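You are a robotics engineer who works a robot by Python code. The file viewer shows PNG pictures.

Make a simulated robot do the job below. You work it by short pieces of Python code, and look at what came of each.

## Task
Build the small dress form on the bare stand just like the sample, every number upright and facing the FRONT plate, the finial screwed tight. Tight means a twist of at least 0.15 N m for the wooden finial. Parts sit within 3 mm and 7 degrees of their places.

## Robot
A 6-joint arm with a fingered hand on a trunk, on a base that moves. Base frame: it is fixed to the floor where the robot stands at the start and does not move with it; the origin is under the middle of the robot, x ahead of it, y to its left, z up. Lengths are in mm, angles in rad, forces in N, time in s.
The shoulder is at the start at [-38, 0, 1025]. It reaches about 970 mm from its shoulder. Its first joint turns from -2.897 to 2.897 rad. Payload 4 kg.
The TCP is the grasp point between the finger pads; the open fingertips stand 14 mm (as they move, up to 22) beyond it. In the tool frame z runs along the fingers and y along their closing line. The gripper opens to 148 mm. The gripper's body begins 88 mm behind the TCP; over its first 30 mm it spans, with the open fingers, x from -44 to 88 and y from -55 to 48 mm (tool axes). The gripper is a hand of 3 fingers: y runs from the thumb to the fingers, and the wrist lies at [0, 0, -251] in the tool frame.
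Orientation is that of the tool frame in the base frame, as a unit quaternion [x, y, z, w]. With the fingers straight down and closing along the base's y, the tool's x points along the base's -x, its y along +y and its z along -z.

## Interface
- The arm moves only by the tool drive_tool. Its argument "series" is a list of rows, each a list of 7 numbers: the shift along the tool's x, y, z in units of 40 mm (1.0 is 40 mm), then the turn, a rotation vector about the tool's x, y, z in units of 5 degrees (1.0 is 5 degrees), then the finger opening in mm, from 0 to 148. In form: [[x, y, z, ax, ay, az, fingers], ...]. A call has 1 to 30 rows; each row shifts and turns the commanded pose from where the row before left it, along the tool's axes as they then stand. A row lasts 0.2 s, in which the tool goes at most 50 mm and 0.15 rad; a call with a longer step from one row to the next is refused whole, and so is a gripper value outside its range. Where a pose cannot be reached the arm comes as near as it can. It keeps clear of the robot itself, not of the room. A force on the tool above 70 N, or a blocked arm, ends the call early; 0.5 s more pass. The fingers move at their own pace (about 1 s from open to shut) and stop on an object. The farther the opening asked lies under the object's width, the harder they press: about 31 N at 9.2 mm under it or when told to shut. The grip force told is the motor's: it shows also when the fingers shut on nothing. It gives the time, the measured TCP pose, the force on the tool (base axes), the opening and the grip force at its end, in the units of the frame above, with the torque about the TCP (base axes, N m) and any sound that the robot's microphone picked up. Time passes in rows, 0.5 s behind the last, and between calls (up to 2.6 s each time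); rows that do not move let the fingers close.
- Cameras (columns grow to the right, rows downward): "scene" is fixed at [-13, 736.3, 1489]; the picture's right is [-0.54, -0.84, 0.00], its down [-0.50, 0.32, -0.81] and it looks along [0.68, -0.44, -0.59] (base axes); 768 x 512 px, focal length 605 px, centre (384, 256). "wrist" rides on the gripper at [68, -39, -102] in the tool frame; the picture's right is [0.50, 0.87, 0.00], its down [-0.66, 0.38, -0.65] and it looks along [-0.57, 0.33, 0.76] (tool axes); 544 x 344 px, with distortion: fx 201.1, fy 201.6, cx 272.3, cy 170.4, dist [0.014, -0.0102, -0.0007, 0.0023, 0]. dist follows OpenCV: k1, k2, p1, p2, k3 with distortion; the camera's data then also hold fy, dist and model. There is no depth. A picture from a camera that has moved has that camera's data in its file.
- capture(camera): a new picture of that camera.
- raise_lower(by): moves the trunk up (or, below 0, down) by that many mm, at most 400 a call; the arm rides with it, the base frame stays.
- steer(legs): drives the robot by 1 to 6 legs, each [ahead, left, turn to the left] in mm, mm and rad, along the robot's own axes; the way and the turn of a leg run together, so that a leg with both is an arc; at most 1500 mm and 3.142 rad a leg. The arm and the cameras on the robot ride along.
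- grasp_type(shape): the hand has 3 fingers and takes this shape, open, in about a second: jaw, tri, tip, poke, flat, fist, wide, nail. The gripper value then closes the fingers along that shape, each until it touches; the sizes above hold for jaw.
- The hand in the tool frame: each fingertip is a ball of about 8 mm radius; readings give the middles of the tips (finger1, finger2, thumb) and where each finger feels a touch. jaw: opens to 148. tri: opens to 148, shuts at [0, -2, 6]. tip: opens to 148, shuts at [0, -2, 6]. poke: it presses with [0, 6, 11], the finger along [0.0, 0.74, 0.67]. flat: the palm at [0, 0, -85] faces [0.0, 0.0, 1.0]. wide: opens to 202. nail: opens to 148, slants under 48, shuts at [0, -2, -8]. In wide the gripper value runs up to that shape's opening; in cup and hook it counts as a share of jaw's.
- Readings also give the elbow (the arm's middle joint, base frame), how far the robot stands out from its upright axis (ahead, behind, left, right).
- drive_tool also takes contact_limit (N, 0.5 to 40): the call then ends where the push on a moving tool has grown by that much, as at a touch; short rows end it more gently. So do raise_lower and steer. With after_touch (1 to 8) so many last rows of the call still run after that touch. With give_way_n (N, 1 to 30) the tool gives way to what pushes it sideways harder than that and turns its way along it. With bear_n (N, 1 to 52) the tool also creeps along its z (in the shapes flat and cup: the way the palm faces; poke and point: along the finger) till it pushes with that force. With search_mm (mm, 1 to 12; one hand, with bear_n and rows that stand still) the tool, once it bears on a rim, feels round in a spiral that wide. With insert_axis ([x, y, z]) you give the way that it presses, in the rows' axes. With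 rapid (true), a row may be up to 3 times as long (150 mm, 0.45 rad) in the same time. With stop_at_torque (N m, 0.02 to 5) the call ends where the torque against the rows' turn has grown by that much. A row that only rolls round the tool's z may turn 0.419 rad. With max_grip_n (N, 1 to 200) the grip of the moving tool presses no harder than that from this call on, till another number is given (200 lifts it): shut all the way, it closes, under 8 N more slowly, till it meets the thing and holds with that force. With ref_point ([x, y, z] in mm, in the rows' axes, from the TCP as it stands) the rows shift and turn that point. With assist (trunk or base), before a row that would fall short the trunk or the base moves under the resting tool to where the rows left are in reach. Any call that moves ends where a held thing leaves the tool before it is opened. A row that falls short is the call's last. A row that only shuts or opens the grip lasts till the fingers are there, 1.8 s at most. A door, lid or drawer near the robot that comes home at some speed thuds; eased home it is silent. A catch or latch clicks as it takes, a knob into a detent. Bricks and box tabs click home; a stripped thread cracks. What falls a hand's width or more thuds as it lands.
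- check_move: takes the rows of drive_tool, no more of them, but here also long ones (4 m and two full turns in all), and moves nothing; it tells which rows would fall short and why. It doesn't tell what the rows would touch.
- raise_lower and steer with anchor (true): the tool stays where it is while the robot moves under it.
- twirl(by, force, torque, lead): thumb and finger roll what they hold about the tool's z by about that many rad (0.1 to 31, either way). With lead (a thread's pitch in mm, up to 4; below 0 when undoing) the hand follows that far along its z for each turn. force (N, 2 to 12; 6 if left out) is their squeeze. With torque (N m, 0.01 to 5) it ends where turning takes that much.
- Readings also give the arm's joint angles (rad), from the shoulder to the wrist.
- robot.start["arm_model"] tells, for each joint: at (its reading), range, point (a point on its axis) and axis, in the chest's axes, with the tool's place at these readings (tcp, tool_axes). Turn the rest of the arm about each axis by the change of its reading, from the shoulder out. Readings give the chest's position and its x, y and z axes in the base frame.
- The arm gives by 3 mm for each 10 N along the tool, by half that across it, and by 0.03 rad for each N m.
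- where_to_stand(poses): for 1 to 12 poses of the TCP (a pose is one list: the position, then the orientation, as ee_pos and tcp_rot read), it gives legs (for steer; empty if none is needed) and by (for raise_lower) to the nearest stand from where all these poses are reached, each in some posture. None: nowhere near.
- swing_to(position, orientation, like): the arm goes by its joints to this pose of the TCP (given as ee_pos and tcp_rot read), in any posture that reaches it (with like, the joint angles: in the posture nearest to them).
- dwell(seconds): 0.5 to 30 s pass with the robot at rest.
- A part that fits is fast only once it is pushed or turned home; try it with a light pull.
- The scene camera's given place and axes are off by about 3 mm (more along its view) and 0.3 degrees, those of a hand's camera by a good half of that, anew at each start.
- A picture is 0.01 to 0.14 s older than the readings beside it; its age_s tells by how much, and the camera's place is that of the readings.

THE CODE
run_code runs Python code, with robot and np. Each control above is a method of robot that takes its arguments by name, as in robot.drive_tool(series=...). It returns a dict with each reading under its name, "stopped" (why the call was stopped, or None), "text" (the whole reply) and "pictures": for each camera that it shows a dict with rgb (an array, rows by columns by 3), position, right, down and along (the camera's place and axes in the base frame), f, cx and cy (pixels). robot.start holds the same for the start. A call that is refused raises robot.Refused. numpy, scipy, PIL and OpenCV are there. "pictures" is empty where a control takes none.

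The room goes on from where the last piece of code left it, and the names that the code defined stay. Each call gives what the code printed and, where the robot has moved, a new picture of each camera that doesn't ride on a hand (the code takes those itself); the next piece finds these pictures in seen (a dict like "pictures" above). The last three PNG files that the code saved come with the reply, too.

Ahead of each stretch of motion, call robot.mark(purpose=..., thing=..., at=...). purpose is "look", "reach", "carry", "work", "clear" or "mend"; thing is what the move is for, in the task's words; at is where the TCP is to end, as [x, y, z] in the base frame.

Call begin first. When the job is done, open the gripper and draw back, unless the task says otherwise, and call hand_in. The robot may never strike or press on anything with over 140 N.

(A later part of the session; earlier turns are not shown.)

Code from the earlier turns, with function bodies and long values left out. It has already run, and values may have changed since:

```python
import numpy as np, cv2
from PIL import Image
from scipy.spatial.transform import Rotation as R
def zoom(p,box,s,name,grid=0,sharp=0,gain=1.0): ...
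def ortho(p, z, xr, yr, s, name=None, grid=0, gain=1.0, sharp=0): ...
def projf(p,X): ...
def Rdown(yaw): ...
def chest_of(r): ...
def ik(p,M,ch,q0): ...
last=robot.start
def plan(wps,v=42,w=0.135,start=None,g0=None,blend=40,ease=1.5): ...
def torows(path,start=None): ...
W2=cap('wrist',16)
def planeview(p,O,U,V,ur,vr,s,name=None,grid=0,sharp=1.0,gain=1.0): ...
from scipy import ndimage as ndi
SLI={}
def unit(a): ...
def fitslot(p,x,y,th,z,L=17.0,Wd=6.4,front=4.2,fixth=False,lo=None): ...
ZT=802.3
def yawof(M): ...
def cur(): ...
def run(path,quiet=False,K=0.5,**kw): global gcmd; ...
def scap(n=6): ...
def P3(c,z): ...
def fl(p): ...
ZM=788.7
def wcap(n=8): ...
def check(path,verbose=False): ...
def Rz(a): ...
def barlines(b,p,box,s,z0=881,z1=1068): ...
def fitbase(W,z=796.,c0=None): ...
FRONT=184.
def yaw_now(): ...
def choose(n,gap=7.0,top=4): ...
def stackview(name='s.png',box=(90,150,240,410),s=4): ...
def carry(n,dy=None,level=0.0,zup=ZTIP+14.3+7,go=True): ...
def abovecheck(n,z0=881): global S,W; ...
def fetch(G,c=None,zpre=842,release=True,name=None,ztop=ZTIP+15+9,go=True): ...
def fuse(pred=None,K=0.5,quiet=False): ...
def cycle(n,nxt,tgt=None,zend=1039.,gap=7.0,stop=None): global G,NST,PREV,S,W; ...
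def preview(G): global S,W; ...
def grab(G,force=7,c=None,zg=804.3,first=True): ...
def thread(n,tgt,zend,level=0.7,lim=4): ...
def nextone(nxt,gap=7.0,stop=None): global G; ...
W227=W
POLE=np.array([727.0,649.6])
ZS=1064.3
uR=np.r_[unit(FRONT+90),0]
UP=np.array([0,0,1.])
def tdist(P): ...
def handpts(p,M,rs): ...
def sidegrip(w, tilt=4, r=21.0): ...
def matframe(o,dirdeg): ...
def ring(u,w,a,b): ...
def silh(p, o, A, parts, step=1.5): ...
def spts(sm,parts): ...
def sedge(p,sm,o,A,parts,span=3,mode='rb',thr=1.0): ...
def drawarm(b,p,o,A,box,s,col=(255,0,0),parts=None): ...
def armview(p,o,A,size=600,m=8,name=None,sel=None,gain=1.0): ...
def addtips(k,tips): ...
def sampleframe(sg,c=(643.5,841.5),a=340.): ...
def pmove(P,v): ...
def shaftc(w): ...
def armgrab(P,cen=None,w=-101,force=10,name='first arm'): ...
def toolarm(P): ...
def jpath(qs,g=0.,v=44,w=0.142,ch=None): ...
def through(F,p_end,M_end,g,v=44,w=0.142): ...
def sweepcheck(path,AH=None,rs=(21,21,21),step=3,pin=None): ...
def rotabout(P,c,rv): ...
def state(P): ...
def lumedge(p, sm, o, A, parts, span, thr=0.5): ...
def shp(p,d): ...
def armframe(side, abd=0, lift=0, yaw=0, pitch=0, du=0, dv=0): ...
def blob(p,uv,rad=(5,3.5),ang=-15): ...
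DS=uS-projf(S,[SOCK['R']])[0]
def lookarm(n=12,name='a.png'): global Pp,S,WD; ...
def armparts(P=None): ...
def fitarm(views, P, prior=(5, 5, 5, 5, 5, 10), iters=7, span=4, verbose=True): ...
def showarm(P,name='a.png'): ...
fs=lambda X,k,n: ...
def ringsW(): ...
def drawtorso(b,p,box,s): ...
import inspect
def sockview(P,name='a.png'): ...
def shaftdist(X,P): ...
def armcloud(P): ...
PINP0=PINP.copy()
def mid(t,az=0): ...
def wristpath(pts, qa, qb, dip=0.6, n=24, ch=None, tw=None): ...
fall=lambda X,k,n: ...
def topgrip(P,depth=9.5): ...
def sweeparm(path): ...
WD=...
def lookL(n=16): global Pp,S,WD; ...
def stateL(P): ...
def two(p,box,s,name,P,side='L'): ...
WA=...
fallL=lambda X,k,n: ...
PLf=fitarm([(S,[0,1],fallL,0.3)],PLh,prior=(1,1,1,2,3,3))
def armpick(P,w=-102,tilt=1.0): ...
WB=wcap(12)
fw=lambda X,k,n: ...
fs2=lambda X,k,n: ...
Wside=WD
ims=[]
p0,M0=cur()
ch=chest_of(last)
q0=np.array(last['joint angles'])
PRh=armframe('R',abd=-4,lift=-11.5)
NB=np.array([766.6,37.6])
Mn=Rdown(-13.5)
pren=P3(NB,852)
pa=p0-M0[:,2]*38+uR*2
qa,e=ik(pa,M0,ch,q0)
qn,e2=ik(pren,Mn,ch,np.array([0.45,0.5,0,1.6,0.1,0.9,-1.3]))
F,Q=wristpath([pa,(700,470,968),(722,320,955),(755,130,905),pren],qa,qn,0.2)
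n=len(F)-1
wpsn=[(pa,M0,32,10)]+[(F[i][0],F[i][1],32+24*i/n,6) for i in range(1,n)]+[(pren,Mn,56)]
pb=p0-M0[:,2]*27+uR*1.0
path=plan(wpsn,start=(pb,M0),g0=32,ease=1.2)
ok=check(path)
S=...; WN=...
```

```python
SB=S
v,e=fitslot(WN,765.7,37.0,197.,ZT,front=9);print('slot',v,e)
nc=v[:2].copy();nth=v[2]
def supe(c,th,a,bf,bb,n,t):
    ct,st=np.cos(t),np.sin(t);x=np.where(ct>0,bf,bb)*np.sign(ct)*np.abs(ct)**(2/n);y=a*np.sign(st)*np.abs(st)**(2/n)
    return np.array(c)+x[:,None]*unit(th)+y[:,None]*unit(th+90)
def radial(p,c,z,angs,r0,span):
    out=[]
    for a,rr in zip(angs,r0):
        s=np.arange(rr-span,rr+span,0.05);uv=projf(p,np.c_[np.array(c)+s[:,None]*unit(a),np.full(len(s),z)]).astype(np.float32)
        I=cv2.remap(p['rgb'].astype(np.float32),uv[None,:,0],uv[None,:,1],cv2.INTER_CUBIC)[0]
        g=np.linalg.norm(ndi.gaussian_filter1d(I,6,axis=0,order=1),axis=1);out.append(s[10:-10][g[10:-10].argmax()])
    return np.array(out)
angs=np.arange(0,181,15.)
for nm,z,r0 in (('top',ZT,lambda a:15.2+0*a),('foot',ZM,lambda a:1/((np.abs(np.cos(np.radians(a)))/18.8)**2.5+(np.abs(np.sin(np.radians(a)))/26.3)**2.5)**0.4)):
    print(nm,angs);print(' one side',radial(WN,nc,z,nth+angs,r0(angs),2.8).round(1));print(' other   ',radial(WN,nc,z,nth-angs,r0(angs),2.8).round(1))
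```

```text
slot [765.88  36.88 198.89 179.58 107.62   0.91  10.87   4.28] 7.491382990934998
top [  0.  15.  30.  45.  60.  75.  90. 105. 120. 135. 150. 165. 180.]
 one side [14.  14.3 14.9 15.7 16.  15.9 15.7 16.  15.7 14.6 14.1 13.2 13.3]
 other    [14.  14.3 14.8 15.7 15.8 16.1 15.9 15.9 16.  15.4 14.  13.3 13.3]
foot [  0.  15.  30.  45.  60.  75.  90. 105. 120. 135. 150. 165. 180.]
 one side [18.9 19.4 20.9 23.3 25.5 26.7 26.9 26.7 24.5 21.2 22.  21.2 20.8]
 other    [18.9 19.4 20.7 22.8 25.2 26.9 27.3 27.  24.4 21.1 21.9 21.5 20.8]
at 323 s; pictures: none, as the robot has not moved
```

```python
Mn=Rdown(nth-180-30);pn=P3(nc+1.7*unit(nth),808.6)
robot.mark(purpose='reach',thing='neck base',at=fl(pn))
r=run(plan([(pn+[0,0,20],Mn,47,5),(pn,Mn,45)],v=11,w=0.06,ease=0.5),contact_limit=2.5,K=0.3)
WN2=wcap(8);v2,e=fitslot(WN2,nc[0],nc[1],nth,ZT,front=9);print('slot now',v2[:3],'tcp',cur()[0])
p0,M0=cur();r=run([(p0,M0,0.)],max_grip_n=5,K=0.2)
WN3=wcap(8);v3,e=fitslot(WN3,nc[0],nc[1],nth,ZT,front=9);print('slot gripped',v3[:3],e)
box=np.array((212,95,332,215));Image.fromarray(np.hstack([zoom(w,box,6,None,sharp=0.5) for w in (WN2,WN3)])).save('a.png')
```

```text
time_s=324.9; stopped=None; ee_pos=[764.0, 37.2, 808.3]; ft_force=[2.0, 0.8, 0.2]; wrist_torque=[0.02, -0.02, 0.01]; gripper_width=45.9; grasp_force=0.1; fingertips=[[26.5, 15.3, 5.6], [-25.5, 15.9, 6.3], [0.5, -30.7, 6.1]]; joint angles=[0.452, 0.63, 0.0, 1.491, 0.112, 0.852, -1.901]
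    {"joints allow a turn about the tool's z of": [4.887, -1.047]}
   off plan [-0.16  0.58 -0.29] [ 0.1  -0.13 -0.2 ]
slot now [765.97  36.97 197.94] tcp [764.22  36.5  808.51]
time_s=326.2; stopped=None; ee_pos=[764.6, 37.1, 810.5]; ft_force=[0.4, -0.3, 1.0]; wrist_torque=[-0.01, 0.04, -0.01]; gripper_width=27.1; grasp_force=3.1; fingertips=[[20.0, 11.6, 5.8], [-18.4, 11.4, 5.6], [-0.1, -20.8, 5.4]]; joint angles=[0.452, 0.628, 0.0, 1.491, 0.112, 0.852, -1.901]
    {'mean force': [0.11, 0.19, 0.44], 'touch': [[15.3, 12.4, 10.9], [-13.3, 8.1, 8.1], [-0.8, -15.8, 9.4]], "joints allow a turn about the tool's z of": [4.887, -1.047]}
   off plan [-0.32  0.79  1.44] [ 0.05 -0.08 -0.13]
slot gripped [765.41  38.01 197.24] 16.150329532272703
at 326 s; pictures: scene, a.png
```

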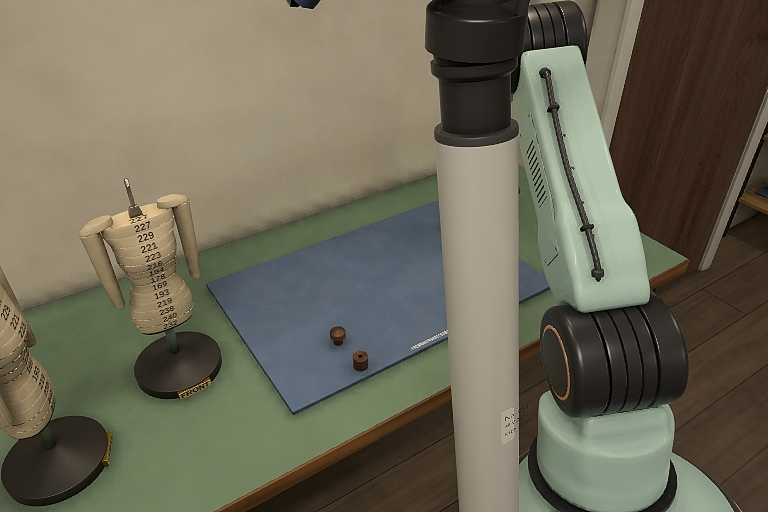

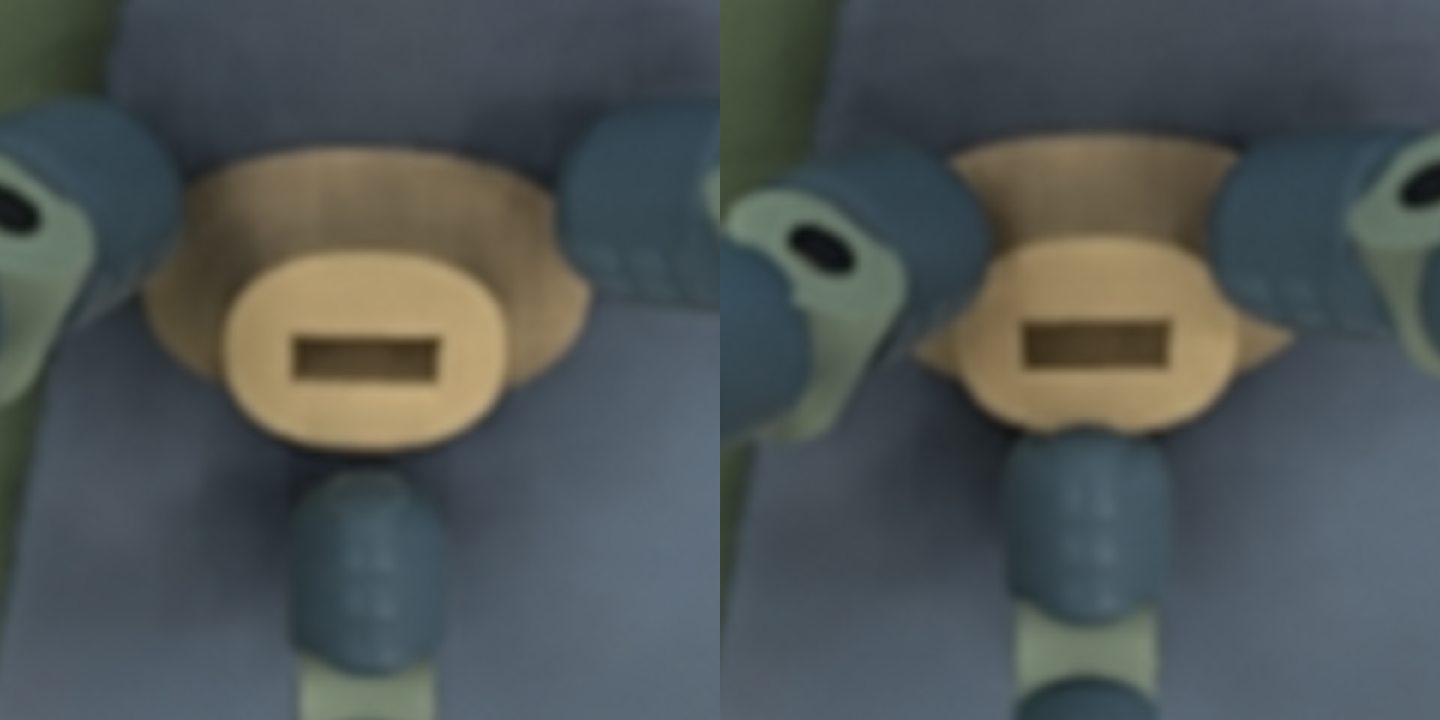

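```python
p0,M0=cur()
robot.mark(purpose='carry',thing='neck base',at=fl(P3(POLE,1084.5)))
r=run([(p0+[0,0,d],M0,0.) for d in (1,5,12,22)],K=0.3)
WN4=wcap(12);p1,M1=cur();zt=ZT+(p1[2]-808.6)
v4,e=fitslot(WN4,v3[0],v3[1],nth,zt,front=9);print('slot lifted',v4[:3],e,zt)
box=np.array((212,95,332,215));Image.fromarray(np.hstack([zoom(w,box,6,None,sharp=0.5) for w in (WN3,WN4)])).save('a.png')
```

```text
time_s=327.5; stopped=stopped in row 4: the held thing left the tool; the commanded pose is now the measured one; ee_pos=[765.7, 37.2, 821.6]; ft_force=[-0.3, 0.4, 1.4]; wrist_torque=[-0.02, -0.03, 0.0]; gripper_width=11.1; grasp_force=0.0; fingertips=[[14.7, 7.6, 6.1], [-11.3, 6.3, 6.0], [-0.3, -13.5, 6.2]]; joint angles=[0.454, 0.613, 0.0, 1.482, 0.11, 0.876, -1.899]
    {"joints allow a turn about the tool's z of": [4.887, -1.047], 'stopped in row 4': 'the held thing left the tool; the commanded pose is now the measured one'}
slot lifted [771.    33.34 261.43] 10.232009203967658 814.4331064536394
at 328 s; pictures: scene, a.png
```

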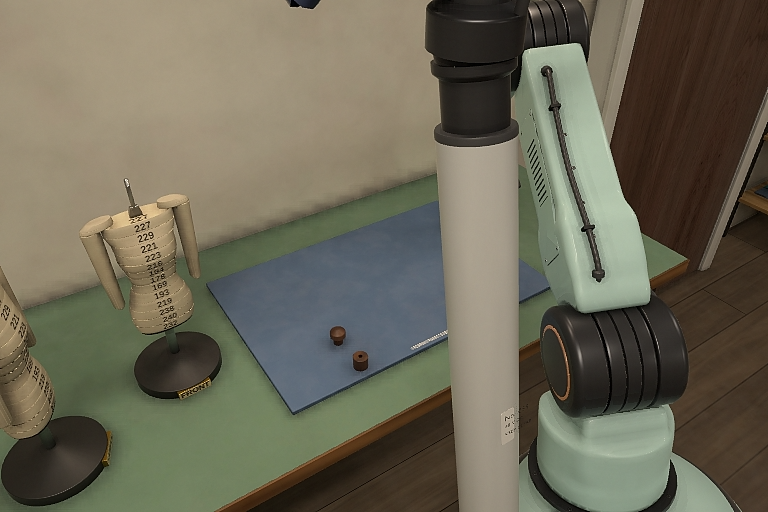

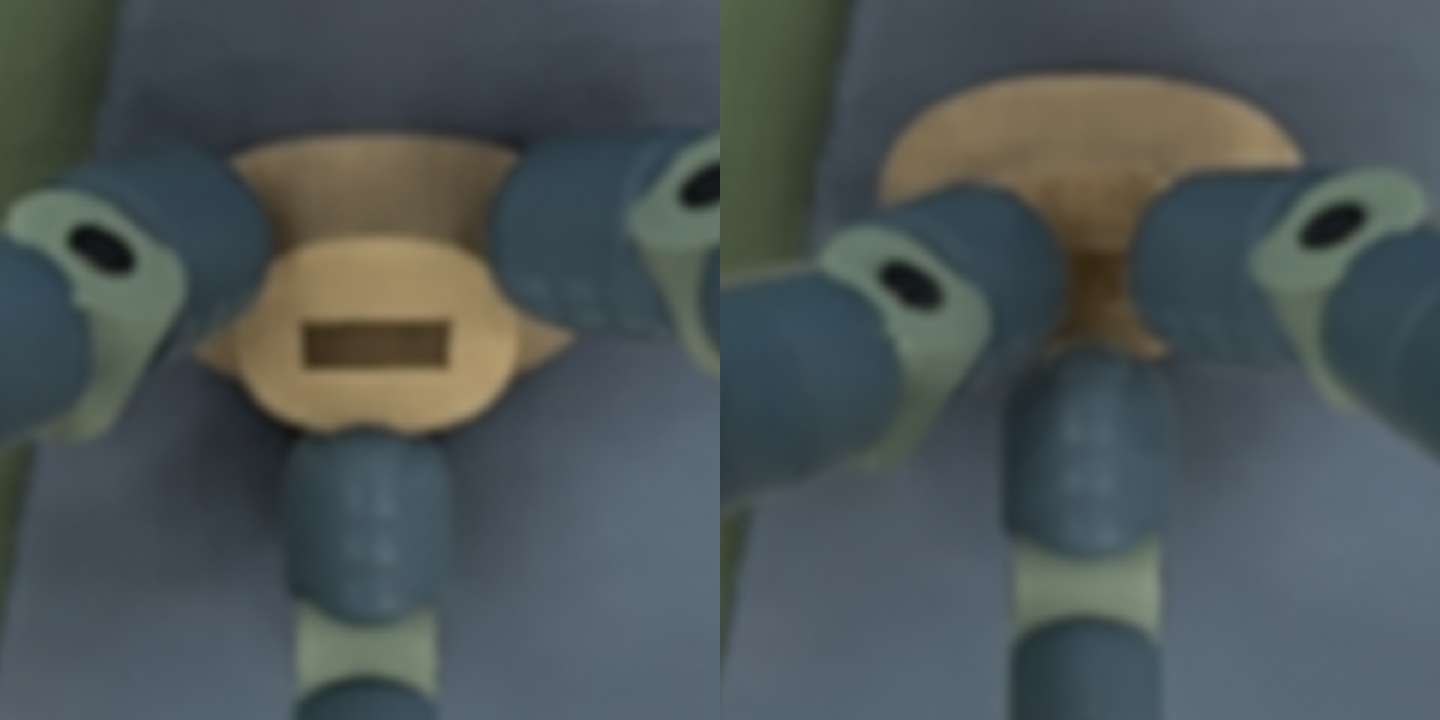

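```python
p0,M0=cur();f2=nth+90-360
Mn=Rdown(f2-30);pn=P3(nc+14.1*unit(f2),806.6);print(yawof(Mn),pn)
path=plan([((p0+pn)/2*[1,1,0]+[0,0,828],Rdown((yawof(M0)+yawof(Mn))/2),36,8),(pn+[0,0,22],Mn,53)],g0=11,w=0.142,ease=1.0);ok=check(path)
robot.mark(purpose='mend',thing='neck base',at=fl(pn))
r=run(path,K=0.6)
WN5=wcap(16);v5,e=fitslot(WN5,nc[0],nc[1],nth,ZT,front=9);print('slot',v5[:3],e)
Image.fromarray(np.hstack([ortho(WN5,z,(735,797),(5,71),11,grid=5,sharp=0.7) for z in (ZT,ZM)])).save('a.png')
zoom(WN5,(172,70,372,230),5,'b.png',sharp=0.5);
```

```text
-101.10756894503913 [770.44  23.54 806.6 ]
rows 13 ik err 0.0 q end [ 0.47  0.63  0.    1.42  0.11  0.93 -0.34] max dq 0.13
time_s=330.7; stopped=None; ee_pos=[769.6, 23.3, 828.7]; ft_force=[0.1, -0.3, 0.6]; wrist_torque=[-0.02, 0.01, 0.02]; gripper_width=52.4; grasp_force=0.0; fingertips=[[30.1, 16.2, 5.9], [-30.4, 17.5, 6.1], [0.5, -34.8, 6.3]]; joint angles=[0.473, 0.628, 0.0, 1.428, 0.11, 0.92, -0.349]
    {"joints allow a turn about the tool's z of": [3.316, -2.618]}
   off plan [-1.42 -0.25 -0.3 ] [ 0.07 -0.17  0.11]
slot [764.34  38.39 197.42] 7.466176493815606
at 331 s; pictures: scene, a.png, b.png
```

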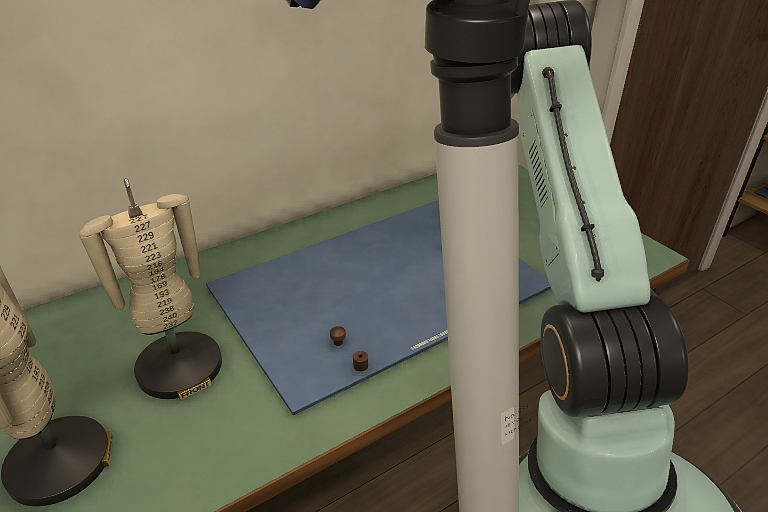

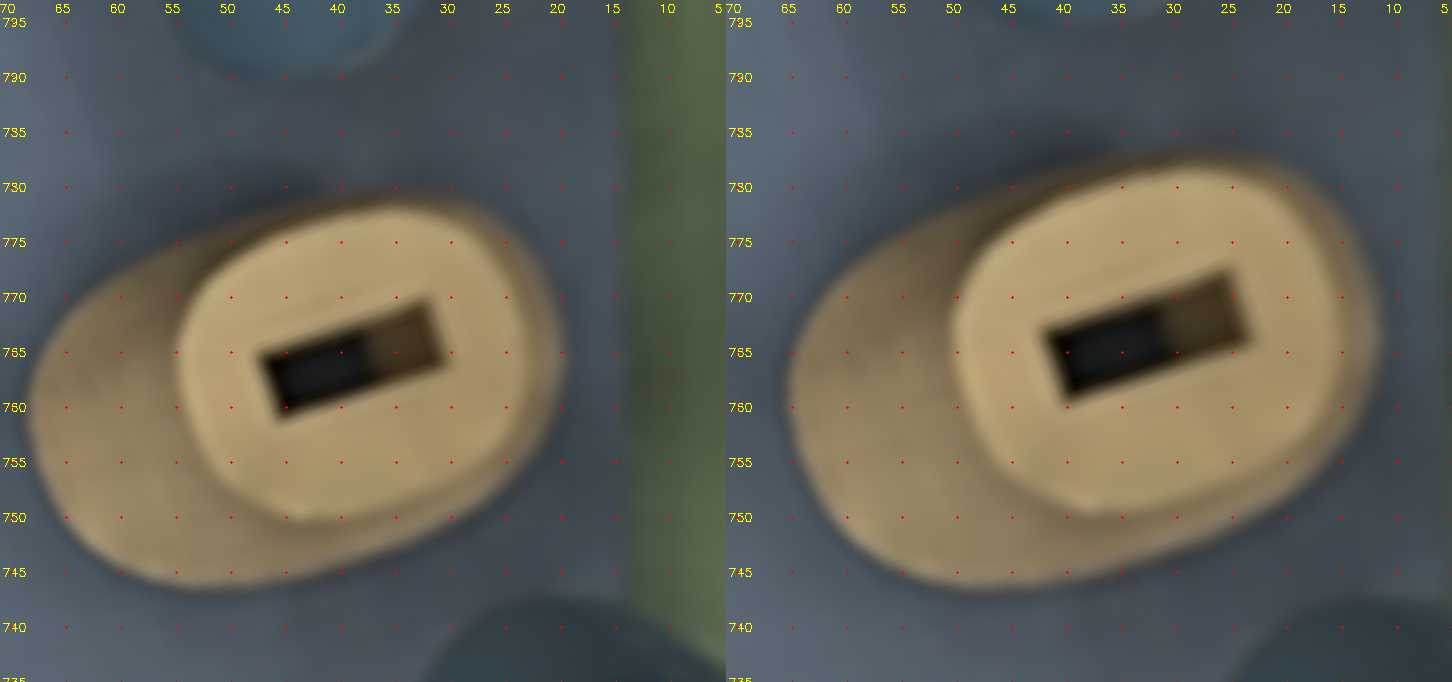

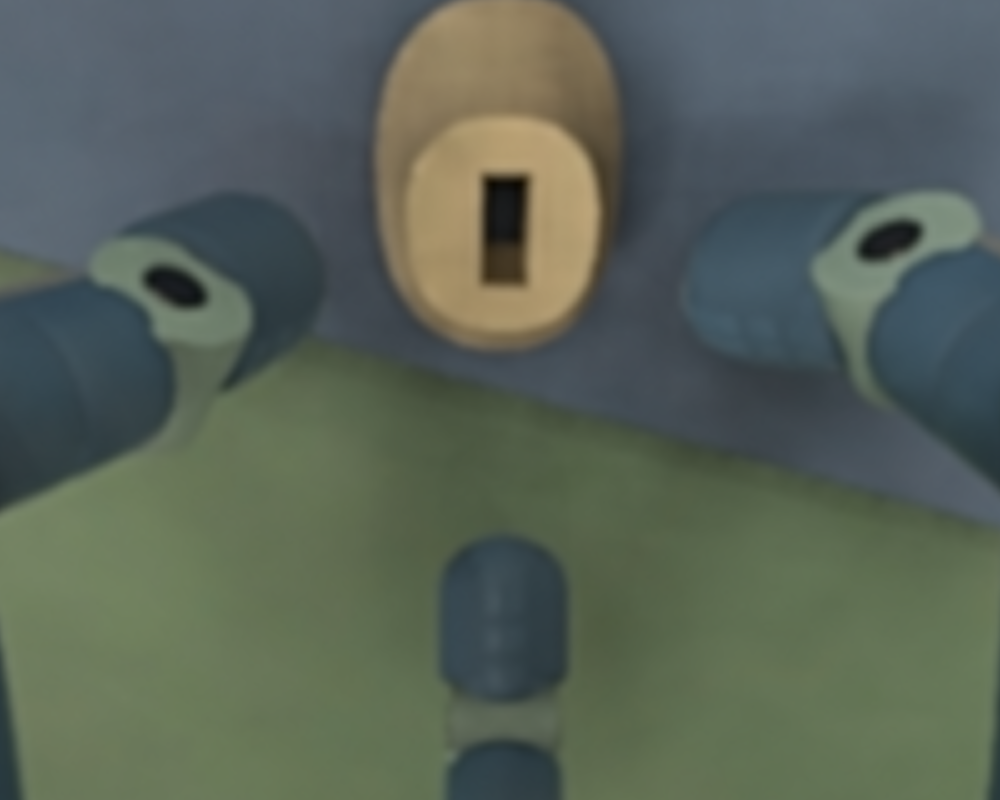

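```python
nc=v5[:2].copy();nth=198.0
angs=np.array([0,15,30,45,60.])
for nm,z,r0 in (('top',ZT,lambda a:14.8+0*a),('foot',ZM,lambda a:1/((np.abs(np.cos(np.radians(a)))/18.8)**2.5+(np.abs(np.sin(np.radians(a)))/26.3)**2.5)**0.4)):
    print(nm,'front',radial(WN5,nc,z,nth-angs,r0(angs),2.2).round(1),'back',radial(WN5,nc,z,nth-180+angs,r0(angs),2.2).round(1))
f2=nth+90-360;Mn=Rdown(f2-30);pn=P3(nc+14.1*unit(f2),806.6)
r=run(plan([(pn+[0,0,12],Mn,52,4),(pn,Mn,52)],v=9,w=0.06,ease=0.5),contact_limit=2.5,K=0.3)
p0,M0=cur();r=run([(p0,M0,26.),(p0,M0,26.),(p0,M0,26.)],max_grip_n=6,K=0.2)
WN6=wcap(12);v6,e=fitslot(WN6,nc[0],nc[1],nth,ZT,front=9);print('slot gripped',v6[:3],e)
zoom(WN6,(172,70,372,230),5,'b.png',sharp=0.5);
```

```text
top front [16.5 13.8 14.7 15.6 16.3] back [13.2 13.4 14.2 15.3 16. ]
foot front [18.9 19.5 20.9 23.2 25.5] back [17.2 17.7 19.2 21.6 24.5]
time_s=331.9; stopped=None; ee_pos=[768.3, 25.0, 806.0]; ft_force=[-0.4, 0.0, 0.5]; wrist_torque=[0.0, -0.02, 0.01]; gripper_width=51.5; grasp_force=0.1; fingertips=[[30.1, 16.2, 5.9], [-30.4, 17.5, 6.1], [-0.3, -33.3, 6.1]]; joint angles=[0.466, 0.66, 0.0, 1.442, 0.112, 0.873, -0.33]
    {"joints allow a turn about the tool's z of": [3.316, -2.618]}
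   off plan [-0.    0.56 -0.36] [ 0.09 -0.18  0.02]
time_s=333.1; stopped=None; ee_pos=[768.2, 25.0, 806.5]; ft_force=[-0.3, 0.4, -0.7]; wrist_torque=[0.03, 0.0, -0.01]; gripper_width=29.9; grasp_force=5.9; fingertips=[[19.7, 12.9, 5.1], [-13.5, 7.6, 3.2], [-0.4, -21.4, 5.6]]; joint angles=[0.466, 0.658, 0.0, 1.443, 0.112, 0.874, -0.33]
    {'mean force': [-0.21, 0.24, 0.01], 'touch': [[17.0, 7.4, 8.1], [-9.6, 5.6, 9.8], [2.0, -17.4, 8.0]], "joints allow a turn about the tool's z of": [3.316, -2.618]}
   off plan [-0.09  0.43  0.21] [ 0.05 -0.14  0.01]
slot gripped [766.87  35.54 196.24] 9.080074234059644
at 333 s; pictures: scene, b.png
```

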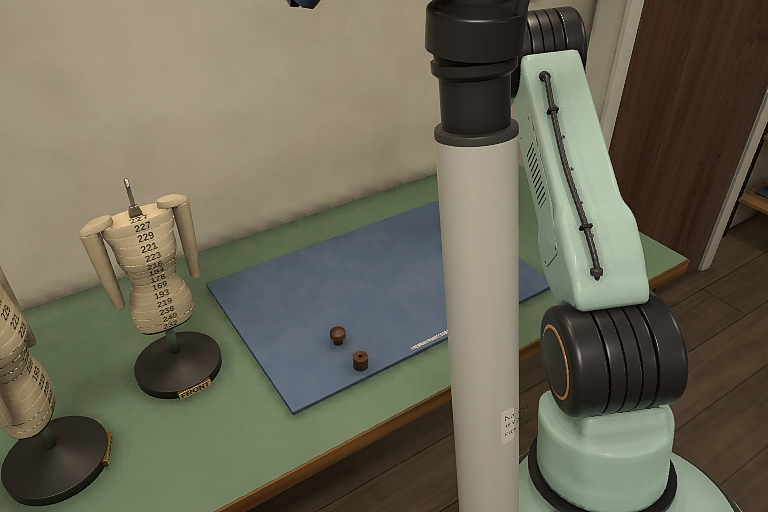

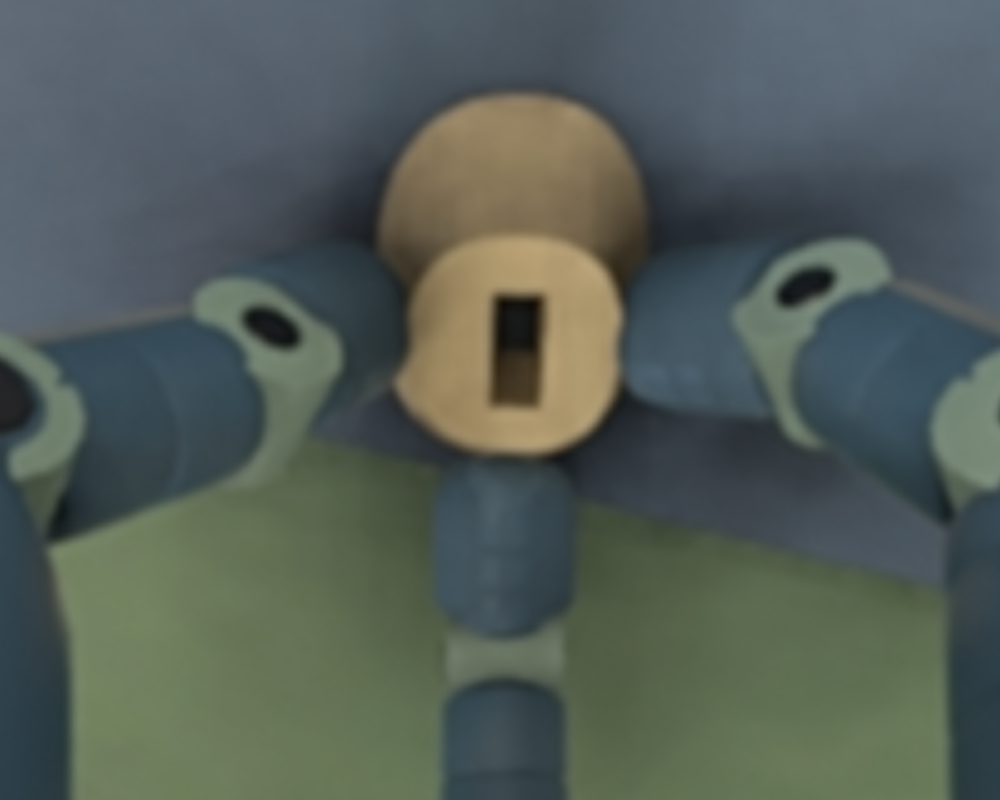

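```python
p0,M0=cur();pgrip=p0.copy()
robot.mark(purpose='carry',thing='neck base',at=fl(P3(POLE,1090)))
r=run([(p0+[0,0,d],M0,26.) for d in (1,4,9,16)],K=0.3)
WN7=wcap(12);p1,M1=cur();zt=ZT+(p1[2]-p0[2])
v7,e=fitslot(WN7,v6[0],v6[1],nth,zt,front=9);print('slot lifted',v7[:3],e,zt)
box=np.array((202,70,342,200));Image.fromarray(np.hstack([zoom(w,box,6,None,sharp=0.5) for w in (WN6,WN7)])).save('a.png')
for n in ('227','229','221','223','216','194','178','169','193','219','238','240','232'):
    l=SLI[n]['loc'];print(n,l[:,0].max().round(1),l[:,0].min().round(1),np.abs(l[:,1]).max().round(1))
```

```text
time_s=334.4; stopped=None; ee_pos=[769.0, 25.6, 823.4]; ft_force=[0.5, 0.2, -0.1]; wrist_torque=[0.04, -0.04, -0.01]; gripper_width=29.9; grasp_force=6.5; fingertips=[[19.7, 12.9, 5.1], [-12.2, 6.9, 3.0], [-0.4, -21.4, 5.6]]; joint angles=[0.468, 0.634, 0.0, 1.436, 0.11, 0.904, -0.328]
    {'touch': [[17.4, 7.5, 8.2], None, [1.3, -16.8, 7.7]], "joints allow a turn about the tool's z of": [3.316, -2.618]}
   off plan [0.94 0.69 0.89] [ 0.03 -0.17  0.03]
slot lifted [766.99  36.22 197.68] 9.73357553794319 818.5657631795572
227 18.1 -19.8 46.8
229 21.2 -22.9 46.9
221 26.1 -24.5 42.7
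223 29.6 -24.8 40.6
216 31.8 -23.9 39.7
194 28.4 -22.7 37.2
178 24.1 -20.9 33.9
169 21.7 -20.1 31.3
193 22.2 -21.0 32.1
219 24.9 -26.0 37.6
238 26.3 -29.1 41.8
240 26.8 -31.1 44.1
232 26.4 -30.3 44.0
at 334 s; pictures: scene, a.png
```

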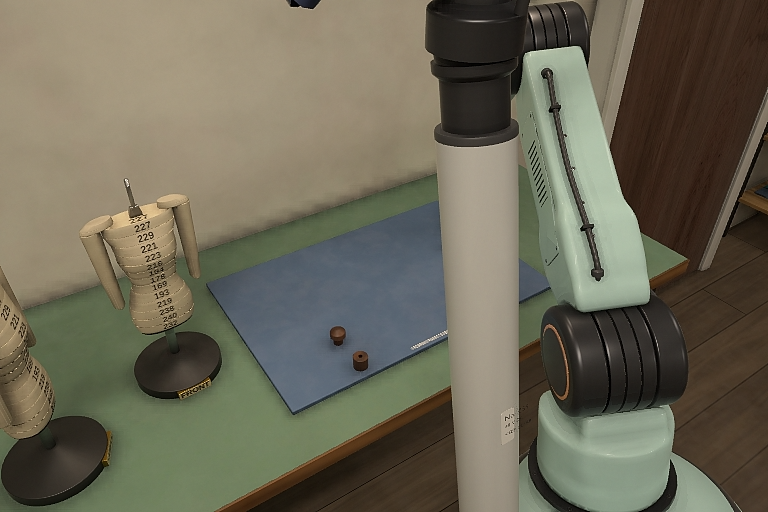

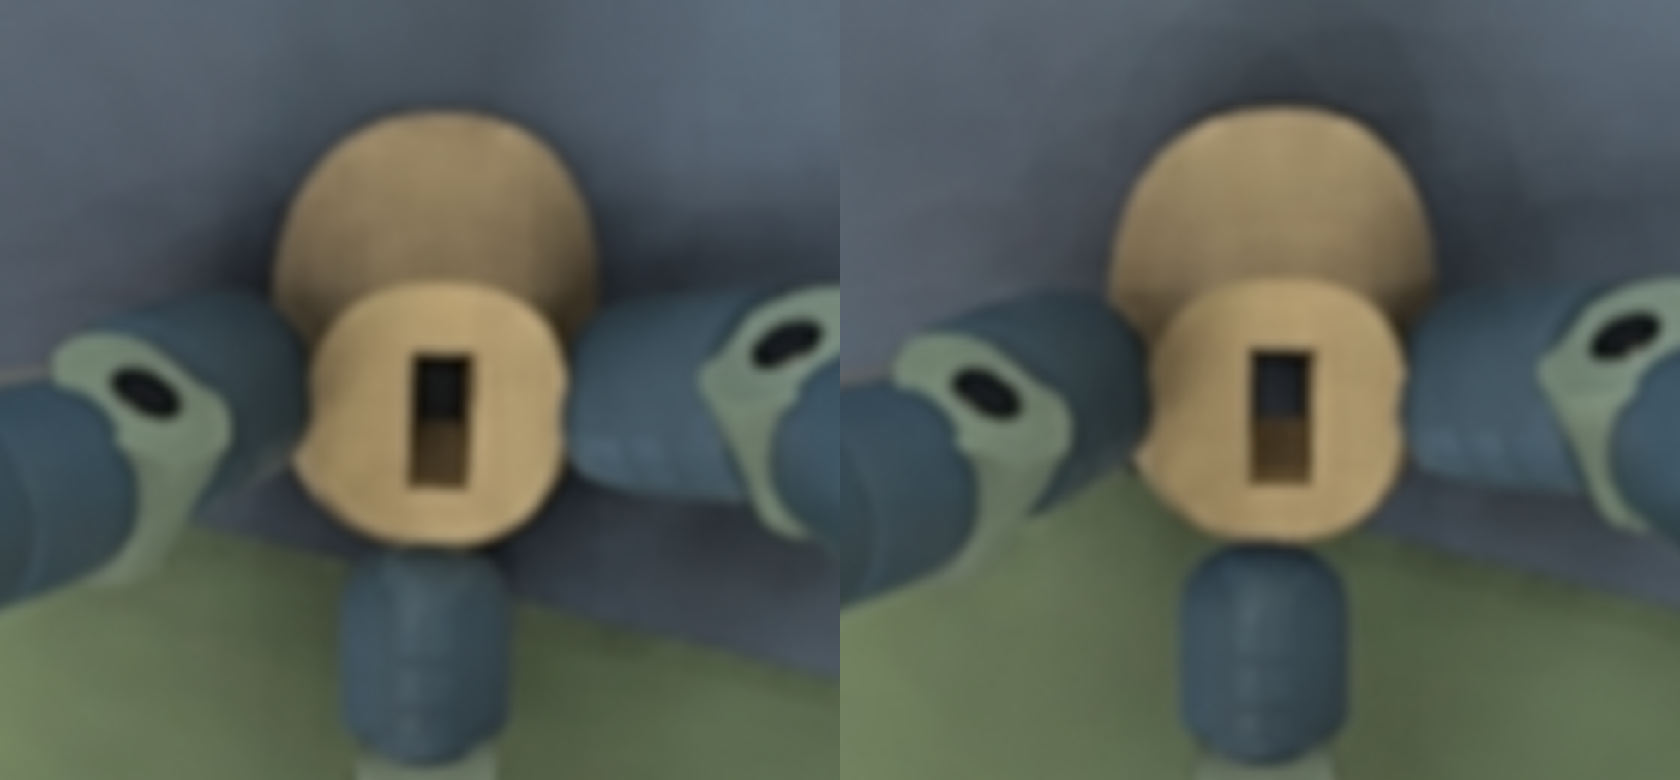

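```python
def coloredge(p,c,z,a,rr,span=3.5):
    s=np.arange(rr-span,rr+span,0.05);uv=projf(p,np.c_[np.array(c)+s[:,None]*unit(a),np.full(len(s),z)]).astype(np.float32)
    I=cv2.remap(p['rgb'].astype(np.float32),uv[None,:,0],uv[None,:,1],cv2.INTER_CUBIC)[0]
    k=I[-15:,0].mean()/I[-15:,2].mean();q=I[:,0]-k*I[:,2];g=-ndi.gaussian_filter1d(q,8,order=1);return s[15:-15][g[15:-15].argmax()]
foot=lambda a:1/((abs(np.cos(np.radians(a)))/18.2)**2.5+(abs(np.sin(np.radians(a)))/26.5)**2.5)**0.4
print('from its end (free):')
for a in (0,15,30,45,60,75):
    print(a,'%.1f %.1f'%(coloredge(WN5,v5[:2],ZM,v5[2]-a,foot(a)),coloredge(WN5,v5[:2],ZM,v5[2]-180+a,foot(a))))
print('from its side:')
for a in (45,60,75):
    print(a,['%.1f %.1f'%(coloredge(WN,v[:2],ZM,v[2]+sg*a,foot(a)),coloredge(WN,v[:2],ZM,v[2]+180-sg*a,foot(a))) for sg in (1,-1)])
def neckmodel(front=17.3,back=18.9):
    t=np.linspace(0,2*np.pi,48,endpoint=False)
    return [np.c_[supe((0,0),0,a,f,b,2.5,t),np.full(48,z)] for a,f,b,z in ((26.8,front,back,0),(15.9,13.3,13.9,13.8))]
ims=[]
for fb in ((17.3,18.9),(18.9,17.3)):
    u=projf(W227,np.array([[643.5,841.5,1075.]]))[0].astype(int);box=np.array((u[0]-42,u[1]-42,u[0]+42,u[1]+42));b=zoom(W227,box,10,None,sharp=0.7)
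    if fb[0]<18:
      for q in neckmodel(*fb)+[np.c_[SLI['227']['loc'],np.zeros(120)]]:
        X=P3((643.5,841.5),ZS)+q@R.from_euler('z',250,degrees=True).as_matrix().T;uu=(projf(W227,X)-box[:2]+0.5)*10-0.5;cv2.polylines(b,[uu.astype(np.int32)],True,(255,0,0),1)
    ims.append(b)
Image.fromarray(np.hstack(ims)).save('a.png')
```

```text
from its end (free):
0 19.0 17.0
15 19.6 17.5
30 21.0 18.9
45 23.4 21.5
60 25.7 24.5
75 27.0 26.7
from its side:
45 ['23.4 22.2', '22.9 21.4']
60 ['25.4 24.6', '25.2 24.5']
75 ['26.8 26.8', '27.0 27.0']
at 334 s; pictures: a.png
```

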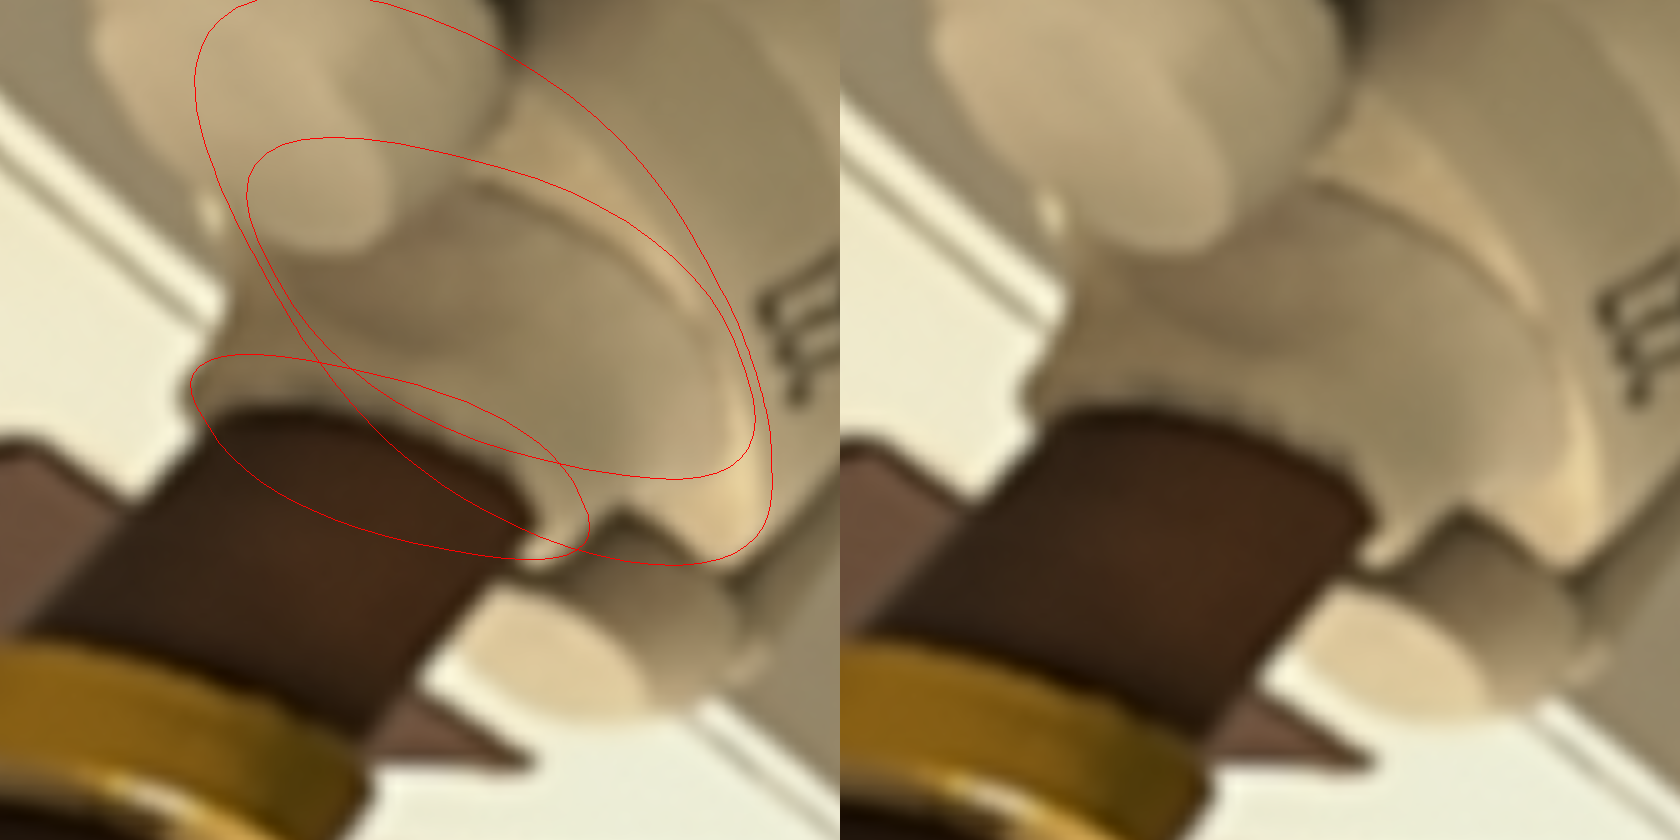

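```python
p1,M1=cur();ztop=ZT+(p1[2]-pgrip[2])
cN=P3(v7[:2],ztop);HN=(M1.T@(cN-p1),M1.T@Rz(v7[2]-180));print('slot top in tool',HN[0])   # frame x = the part's front (shallow side)
def necktool(zbot,c=None):
    M=Rdown(yawof(Rz(FRONT)@HN[1].T));return P3(POLE if c is None else c,zbot+13.7)-M@HN[0],M
pt,Mt=necktool(1127);y0=yawof(M1);d=(yawof(Mt)-y0)%360;print(pt,yawof(Mt),d)
a=p1+[0,10,55];b=pt+[-15,-125,4];m=(a+b)/2+[-20,0,25]
path=plan([(a,Rdown(y0+0.04*d),26.,35),(m,Rdown(y0+0.47*d),26.,90),(b,Rdown(y0+0.86*d),26.,60),(pt,Mt,26.)],v=44,w=0.14)
ok=check(path);print(' lowest near pole %.0f'%min(p[0][2] for p in path if np.linalg.norm(p[0][:2]-POLE)<120))
print(robot.check_move(series=torows(path))['text'][:400])
```

```text
slot top in tool [10.13 -4.17  4.24]
[ 727.63  660.54 1144.94] 64.34012739544761 166.32316842602324
rows 23 ik err 0.0 q end [-0.74  0.64  0.    0.5  -0.13  1.86 -2.  ] max dq 0.21
 lowest near pole 1141
every row is in reach
fingertips at the last pose, as now bent (base frame): [[708.0, 649.0, 1138.0], [728.0, 676.0, 1140.0], [748.0, 652.0, 1137.0]]
at 334 s; pictures: scene
```

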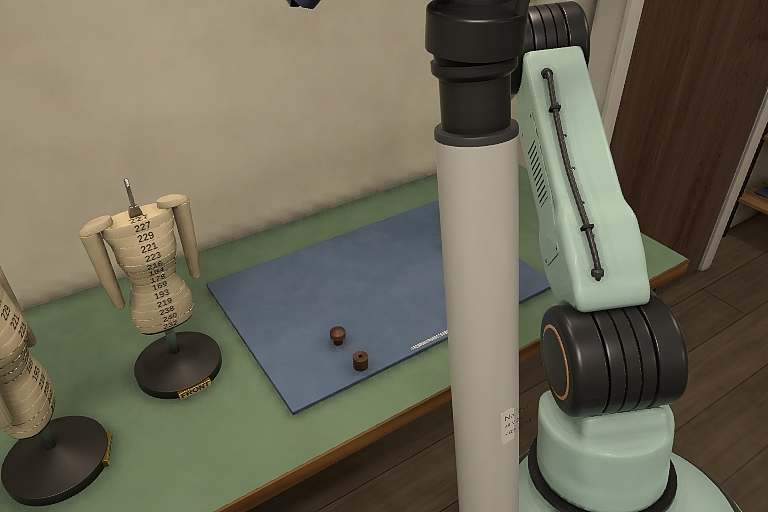

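```python
r=run(path,K=0.8)
def neckview(n=16):
    global WD,S
    WD=wcap(n);S=shp(scap(n),DS);p1,M1=cur();c=p1+M1@HN[0];A=M1@HN[1]
    sl=np.array([[x*3.2,y*8.5,0] for x,y in((-1,-1),(1,-1),(1,1),(-1,1))])
    curves=[c+(q-[0,0,13.7])@A.T for q in neckmodel(17,19)]+[c+sl@A.T,c+(sl-[0,0,13.7])@A.T]
    pin=[np.array([P3(POLE+2.5*unit(a),z) for a in range(0,360,20)]) for z in (1077,1119)]
    for p,box,s,nm in ((WD,np.array((227,65,317,175)),8,'b.png'),(S,np.array((90,135,170,225)),10,'c.png')):
        b=zoom(p,box,s,None,sharp=0.5);b2=b.copy()
        for X,col in [(x,(255,0,0)) for x in curves]+[(x,(0,255,255)) for x in pin]:
            cv2.polylines(b2,[np.round(((projf(p,X)-box[:2]+0.5)*s-0.5)*8).astype(np.int32)],True,col,1,cv2.LINE_AA,3)
        Image.fromarray(np.hstack([b,b2])).save(nm)
neckview()
```

```text
time_s=339.5; stopped=None; ee_pos=[728.4, 660.8, 1143.1]; ft_force=[-0.6, -0.2, -0.5]; wrist_torque=[-0.02, 0.03, -0.01]; gripper_width=29.7; grasp_force=6.3; fingertips=[[21.6, 11.4, 6.5], [-12.2, 6.9, 3.0], [-0.1, -21.2, 4.0]]; joint angles=[-0.749, 0.644, 0.0, 0.504, -0.138, 1.857, -2.004]
    {'touch': [[17.8, 8.2, 7.6], None, [2.3, -16.9, 6.8]], "joints allow a turn about the tool's z of": [4.887, -0.873]}
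   off plan [ 0.53 -0.25 -2.34] [-0.39  0.11  0.1 ]
at 339 s; pictures: scene, b.png, c.png
```

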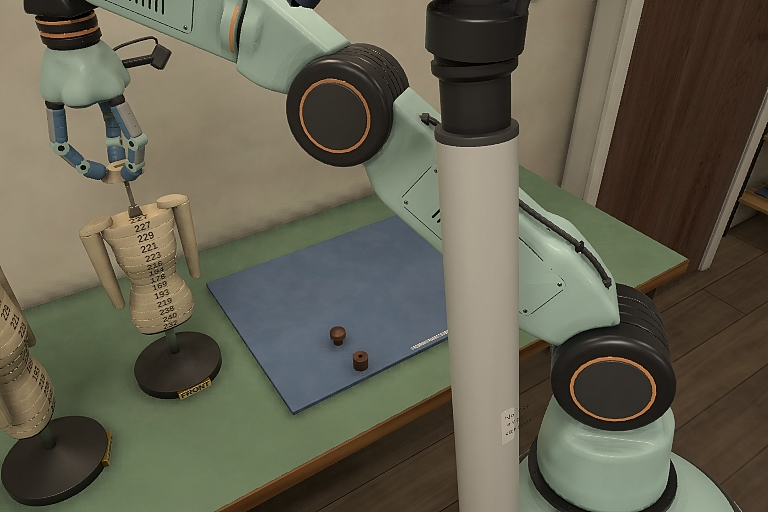

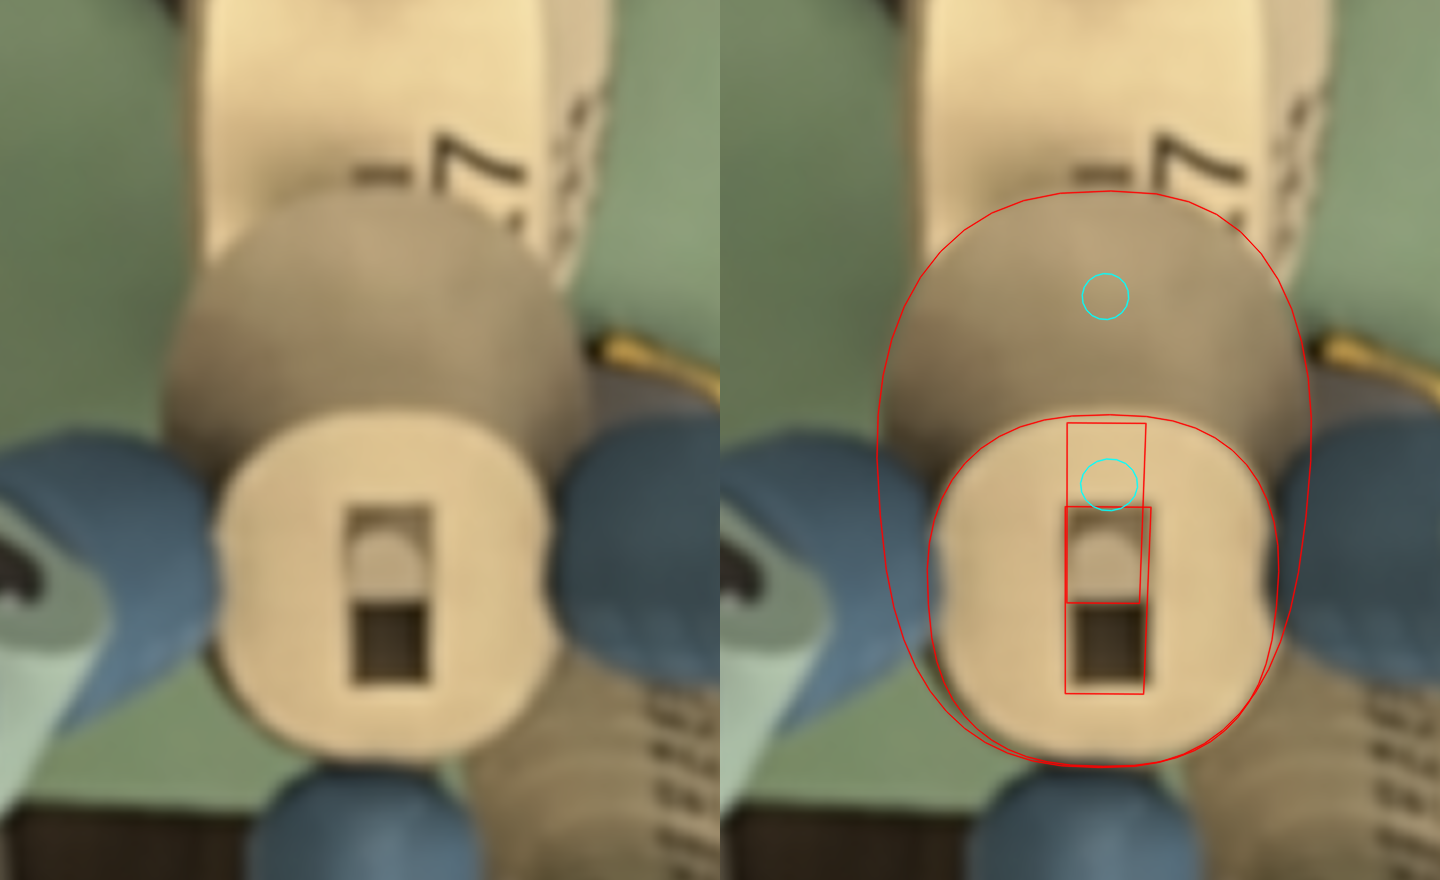

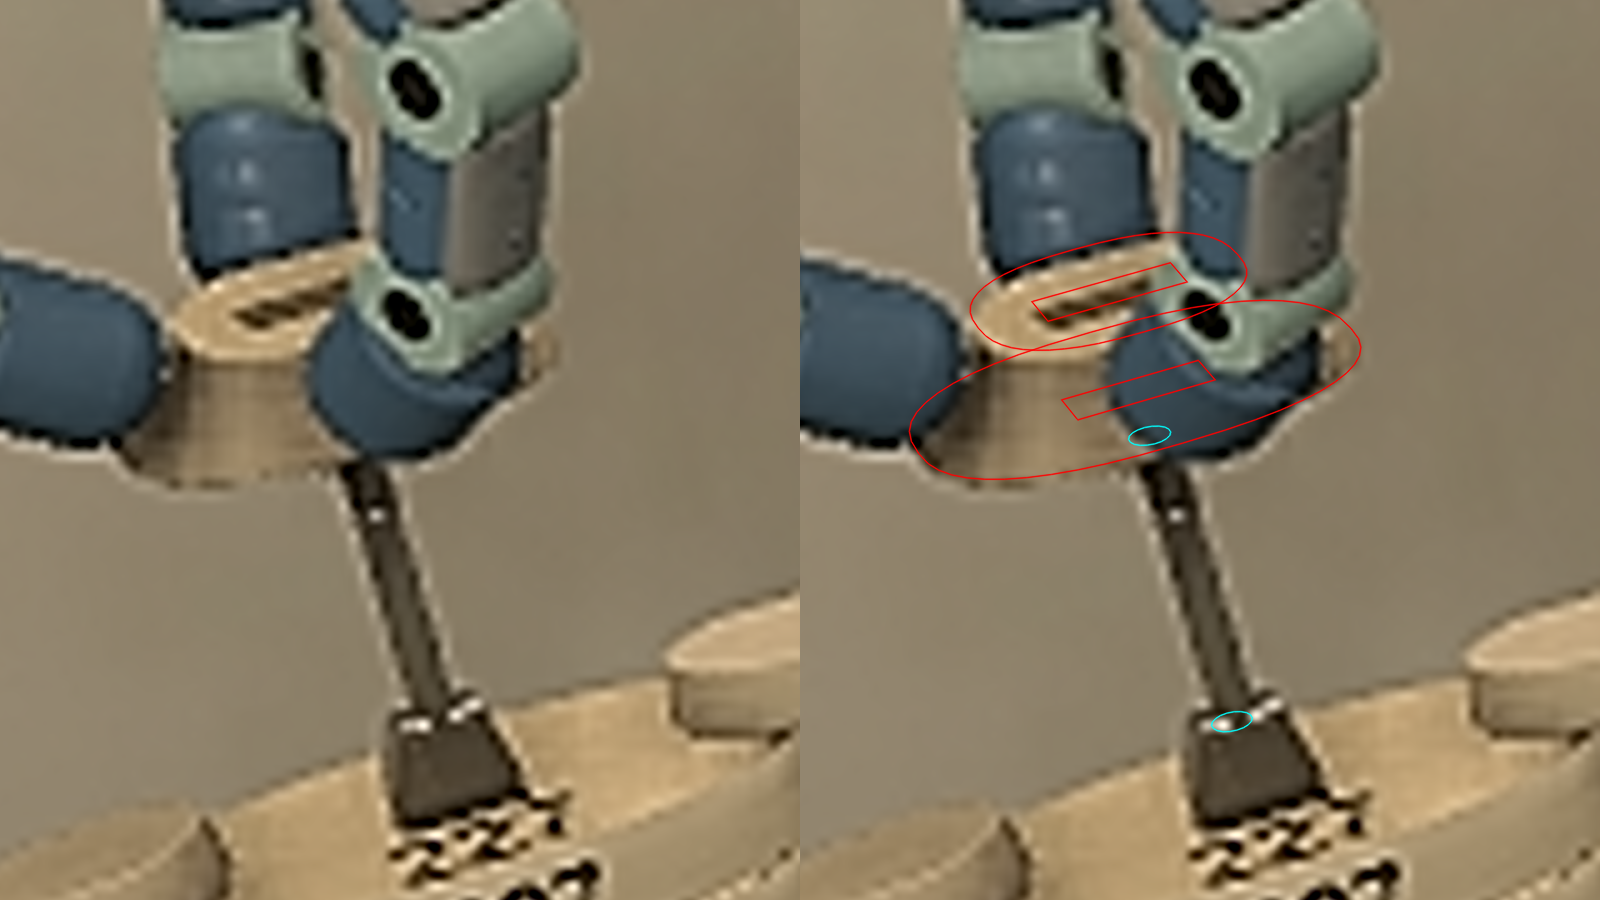

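```python
p0,M0=cur();print(p0)
path=[(p0-UP*d,M0,26.) for d in (2,4.5,7,9.5,13,18,25,33,41,46,50,53)]
r=run(path,K=0.3,contact_limit=2.5)
neckview()
```

```text
[ 728.05  660.34 1143.07]
time_s=342.5; stopped=None; ee_pos=[728.3, 661.1, 1089.5]; ft_force=[-1.2, -0.1, 0.0]; wrist_torque=[0.01, 0.03, 0.0]; gripper_width=30.1; grasp_force=6.5; fingertips=[[21.6, 11.4, 6.5], [-12.2, 6.9, 3.0], [-0.1, -21.2, 4.0]]; joint angles=[-0.737, 0.562, 0.0, 0.813, -0.131, 1.632, -1.983]
    {'touch': [[18.1, 8.0, 8.1], None, [1.8, -17.1, 6.9]], "joints allow a turn about the tool's z of": [4.887, -0.873]}
   off plan [0.62 1.59 0.02] [-0.1   0.02  0.01]
at 342 s; pictures: scene, b.png, c.png
```

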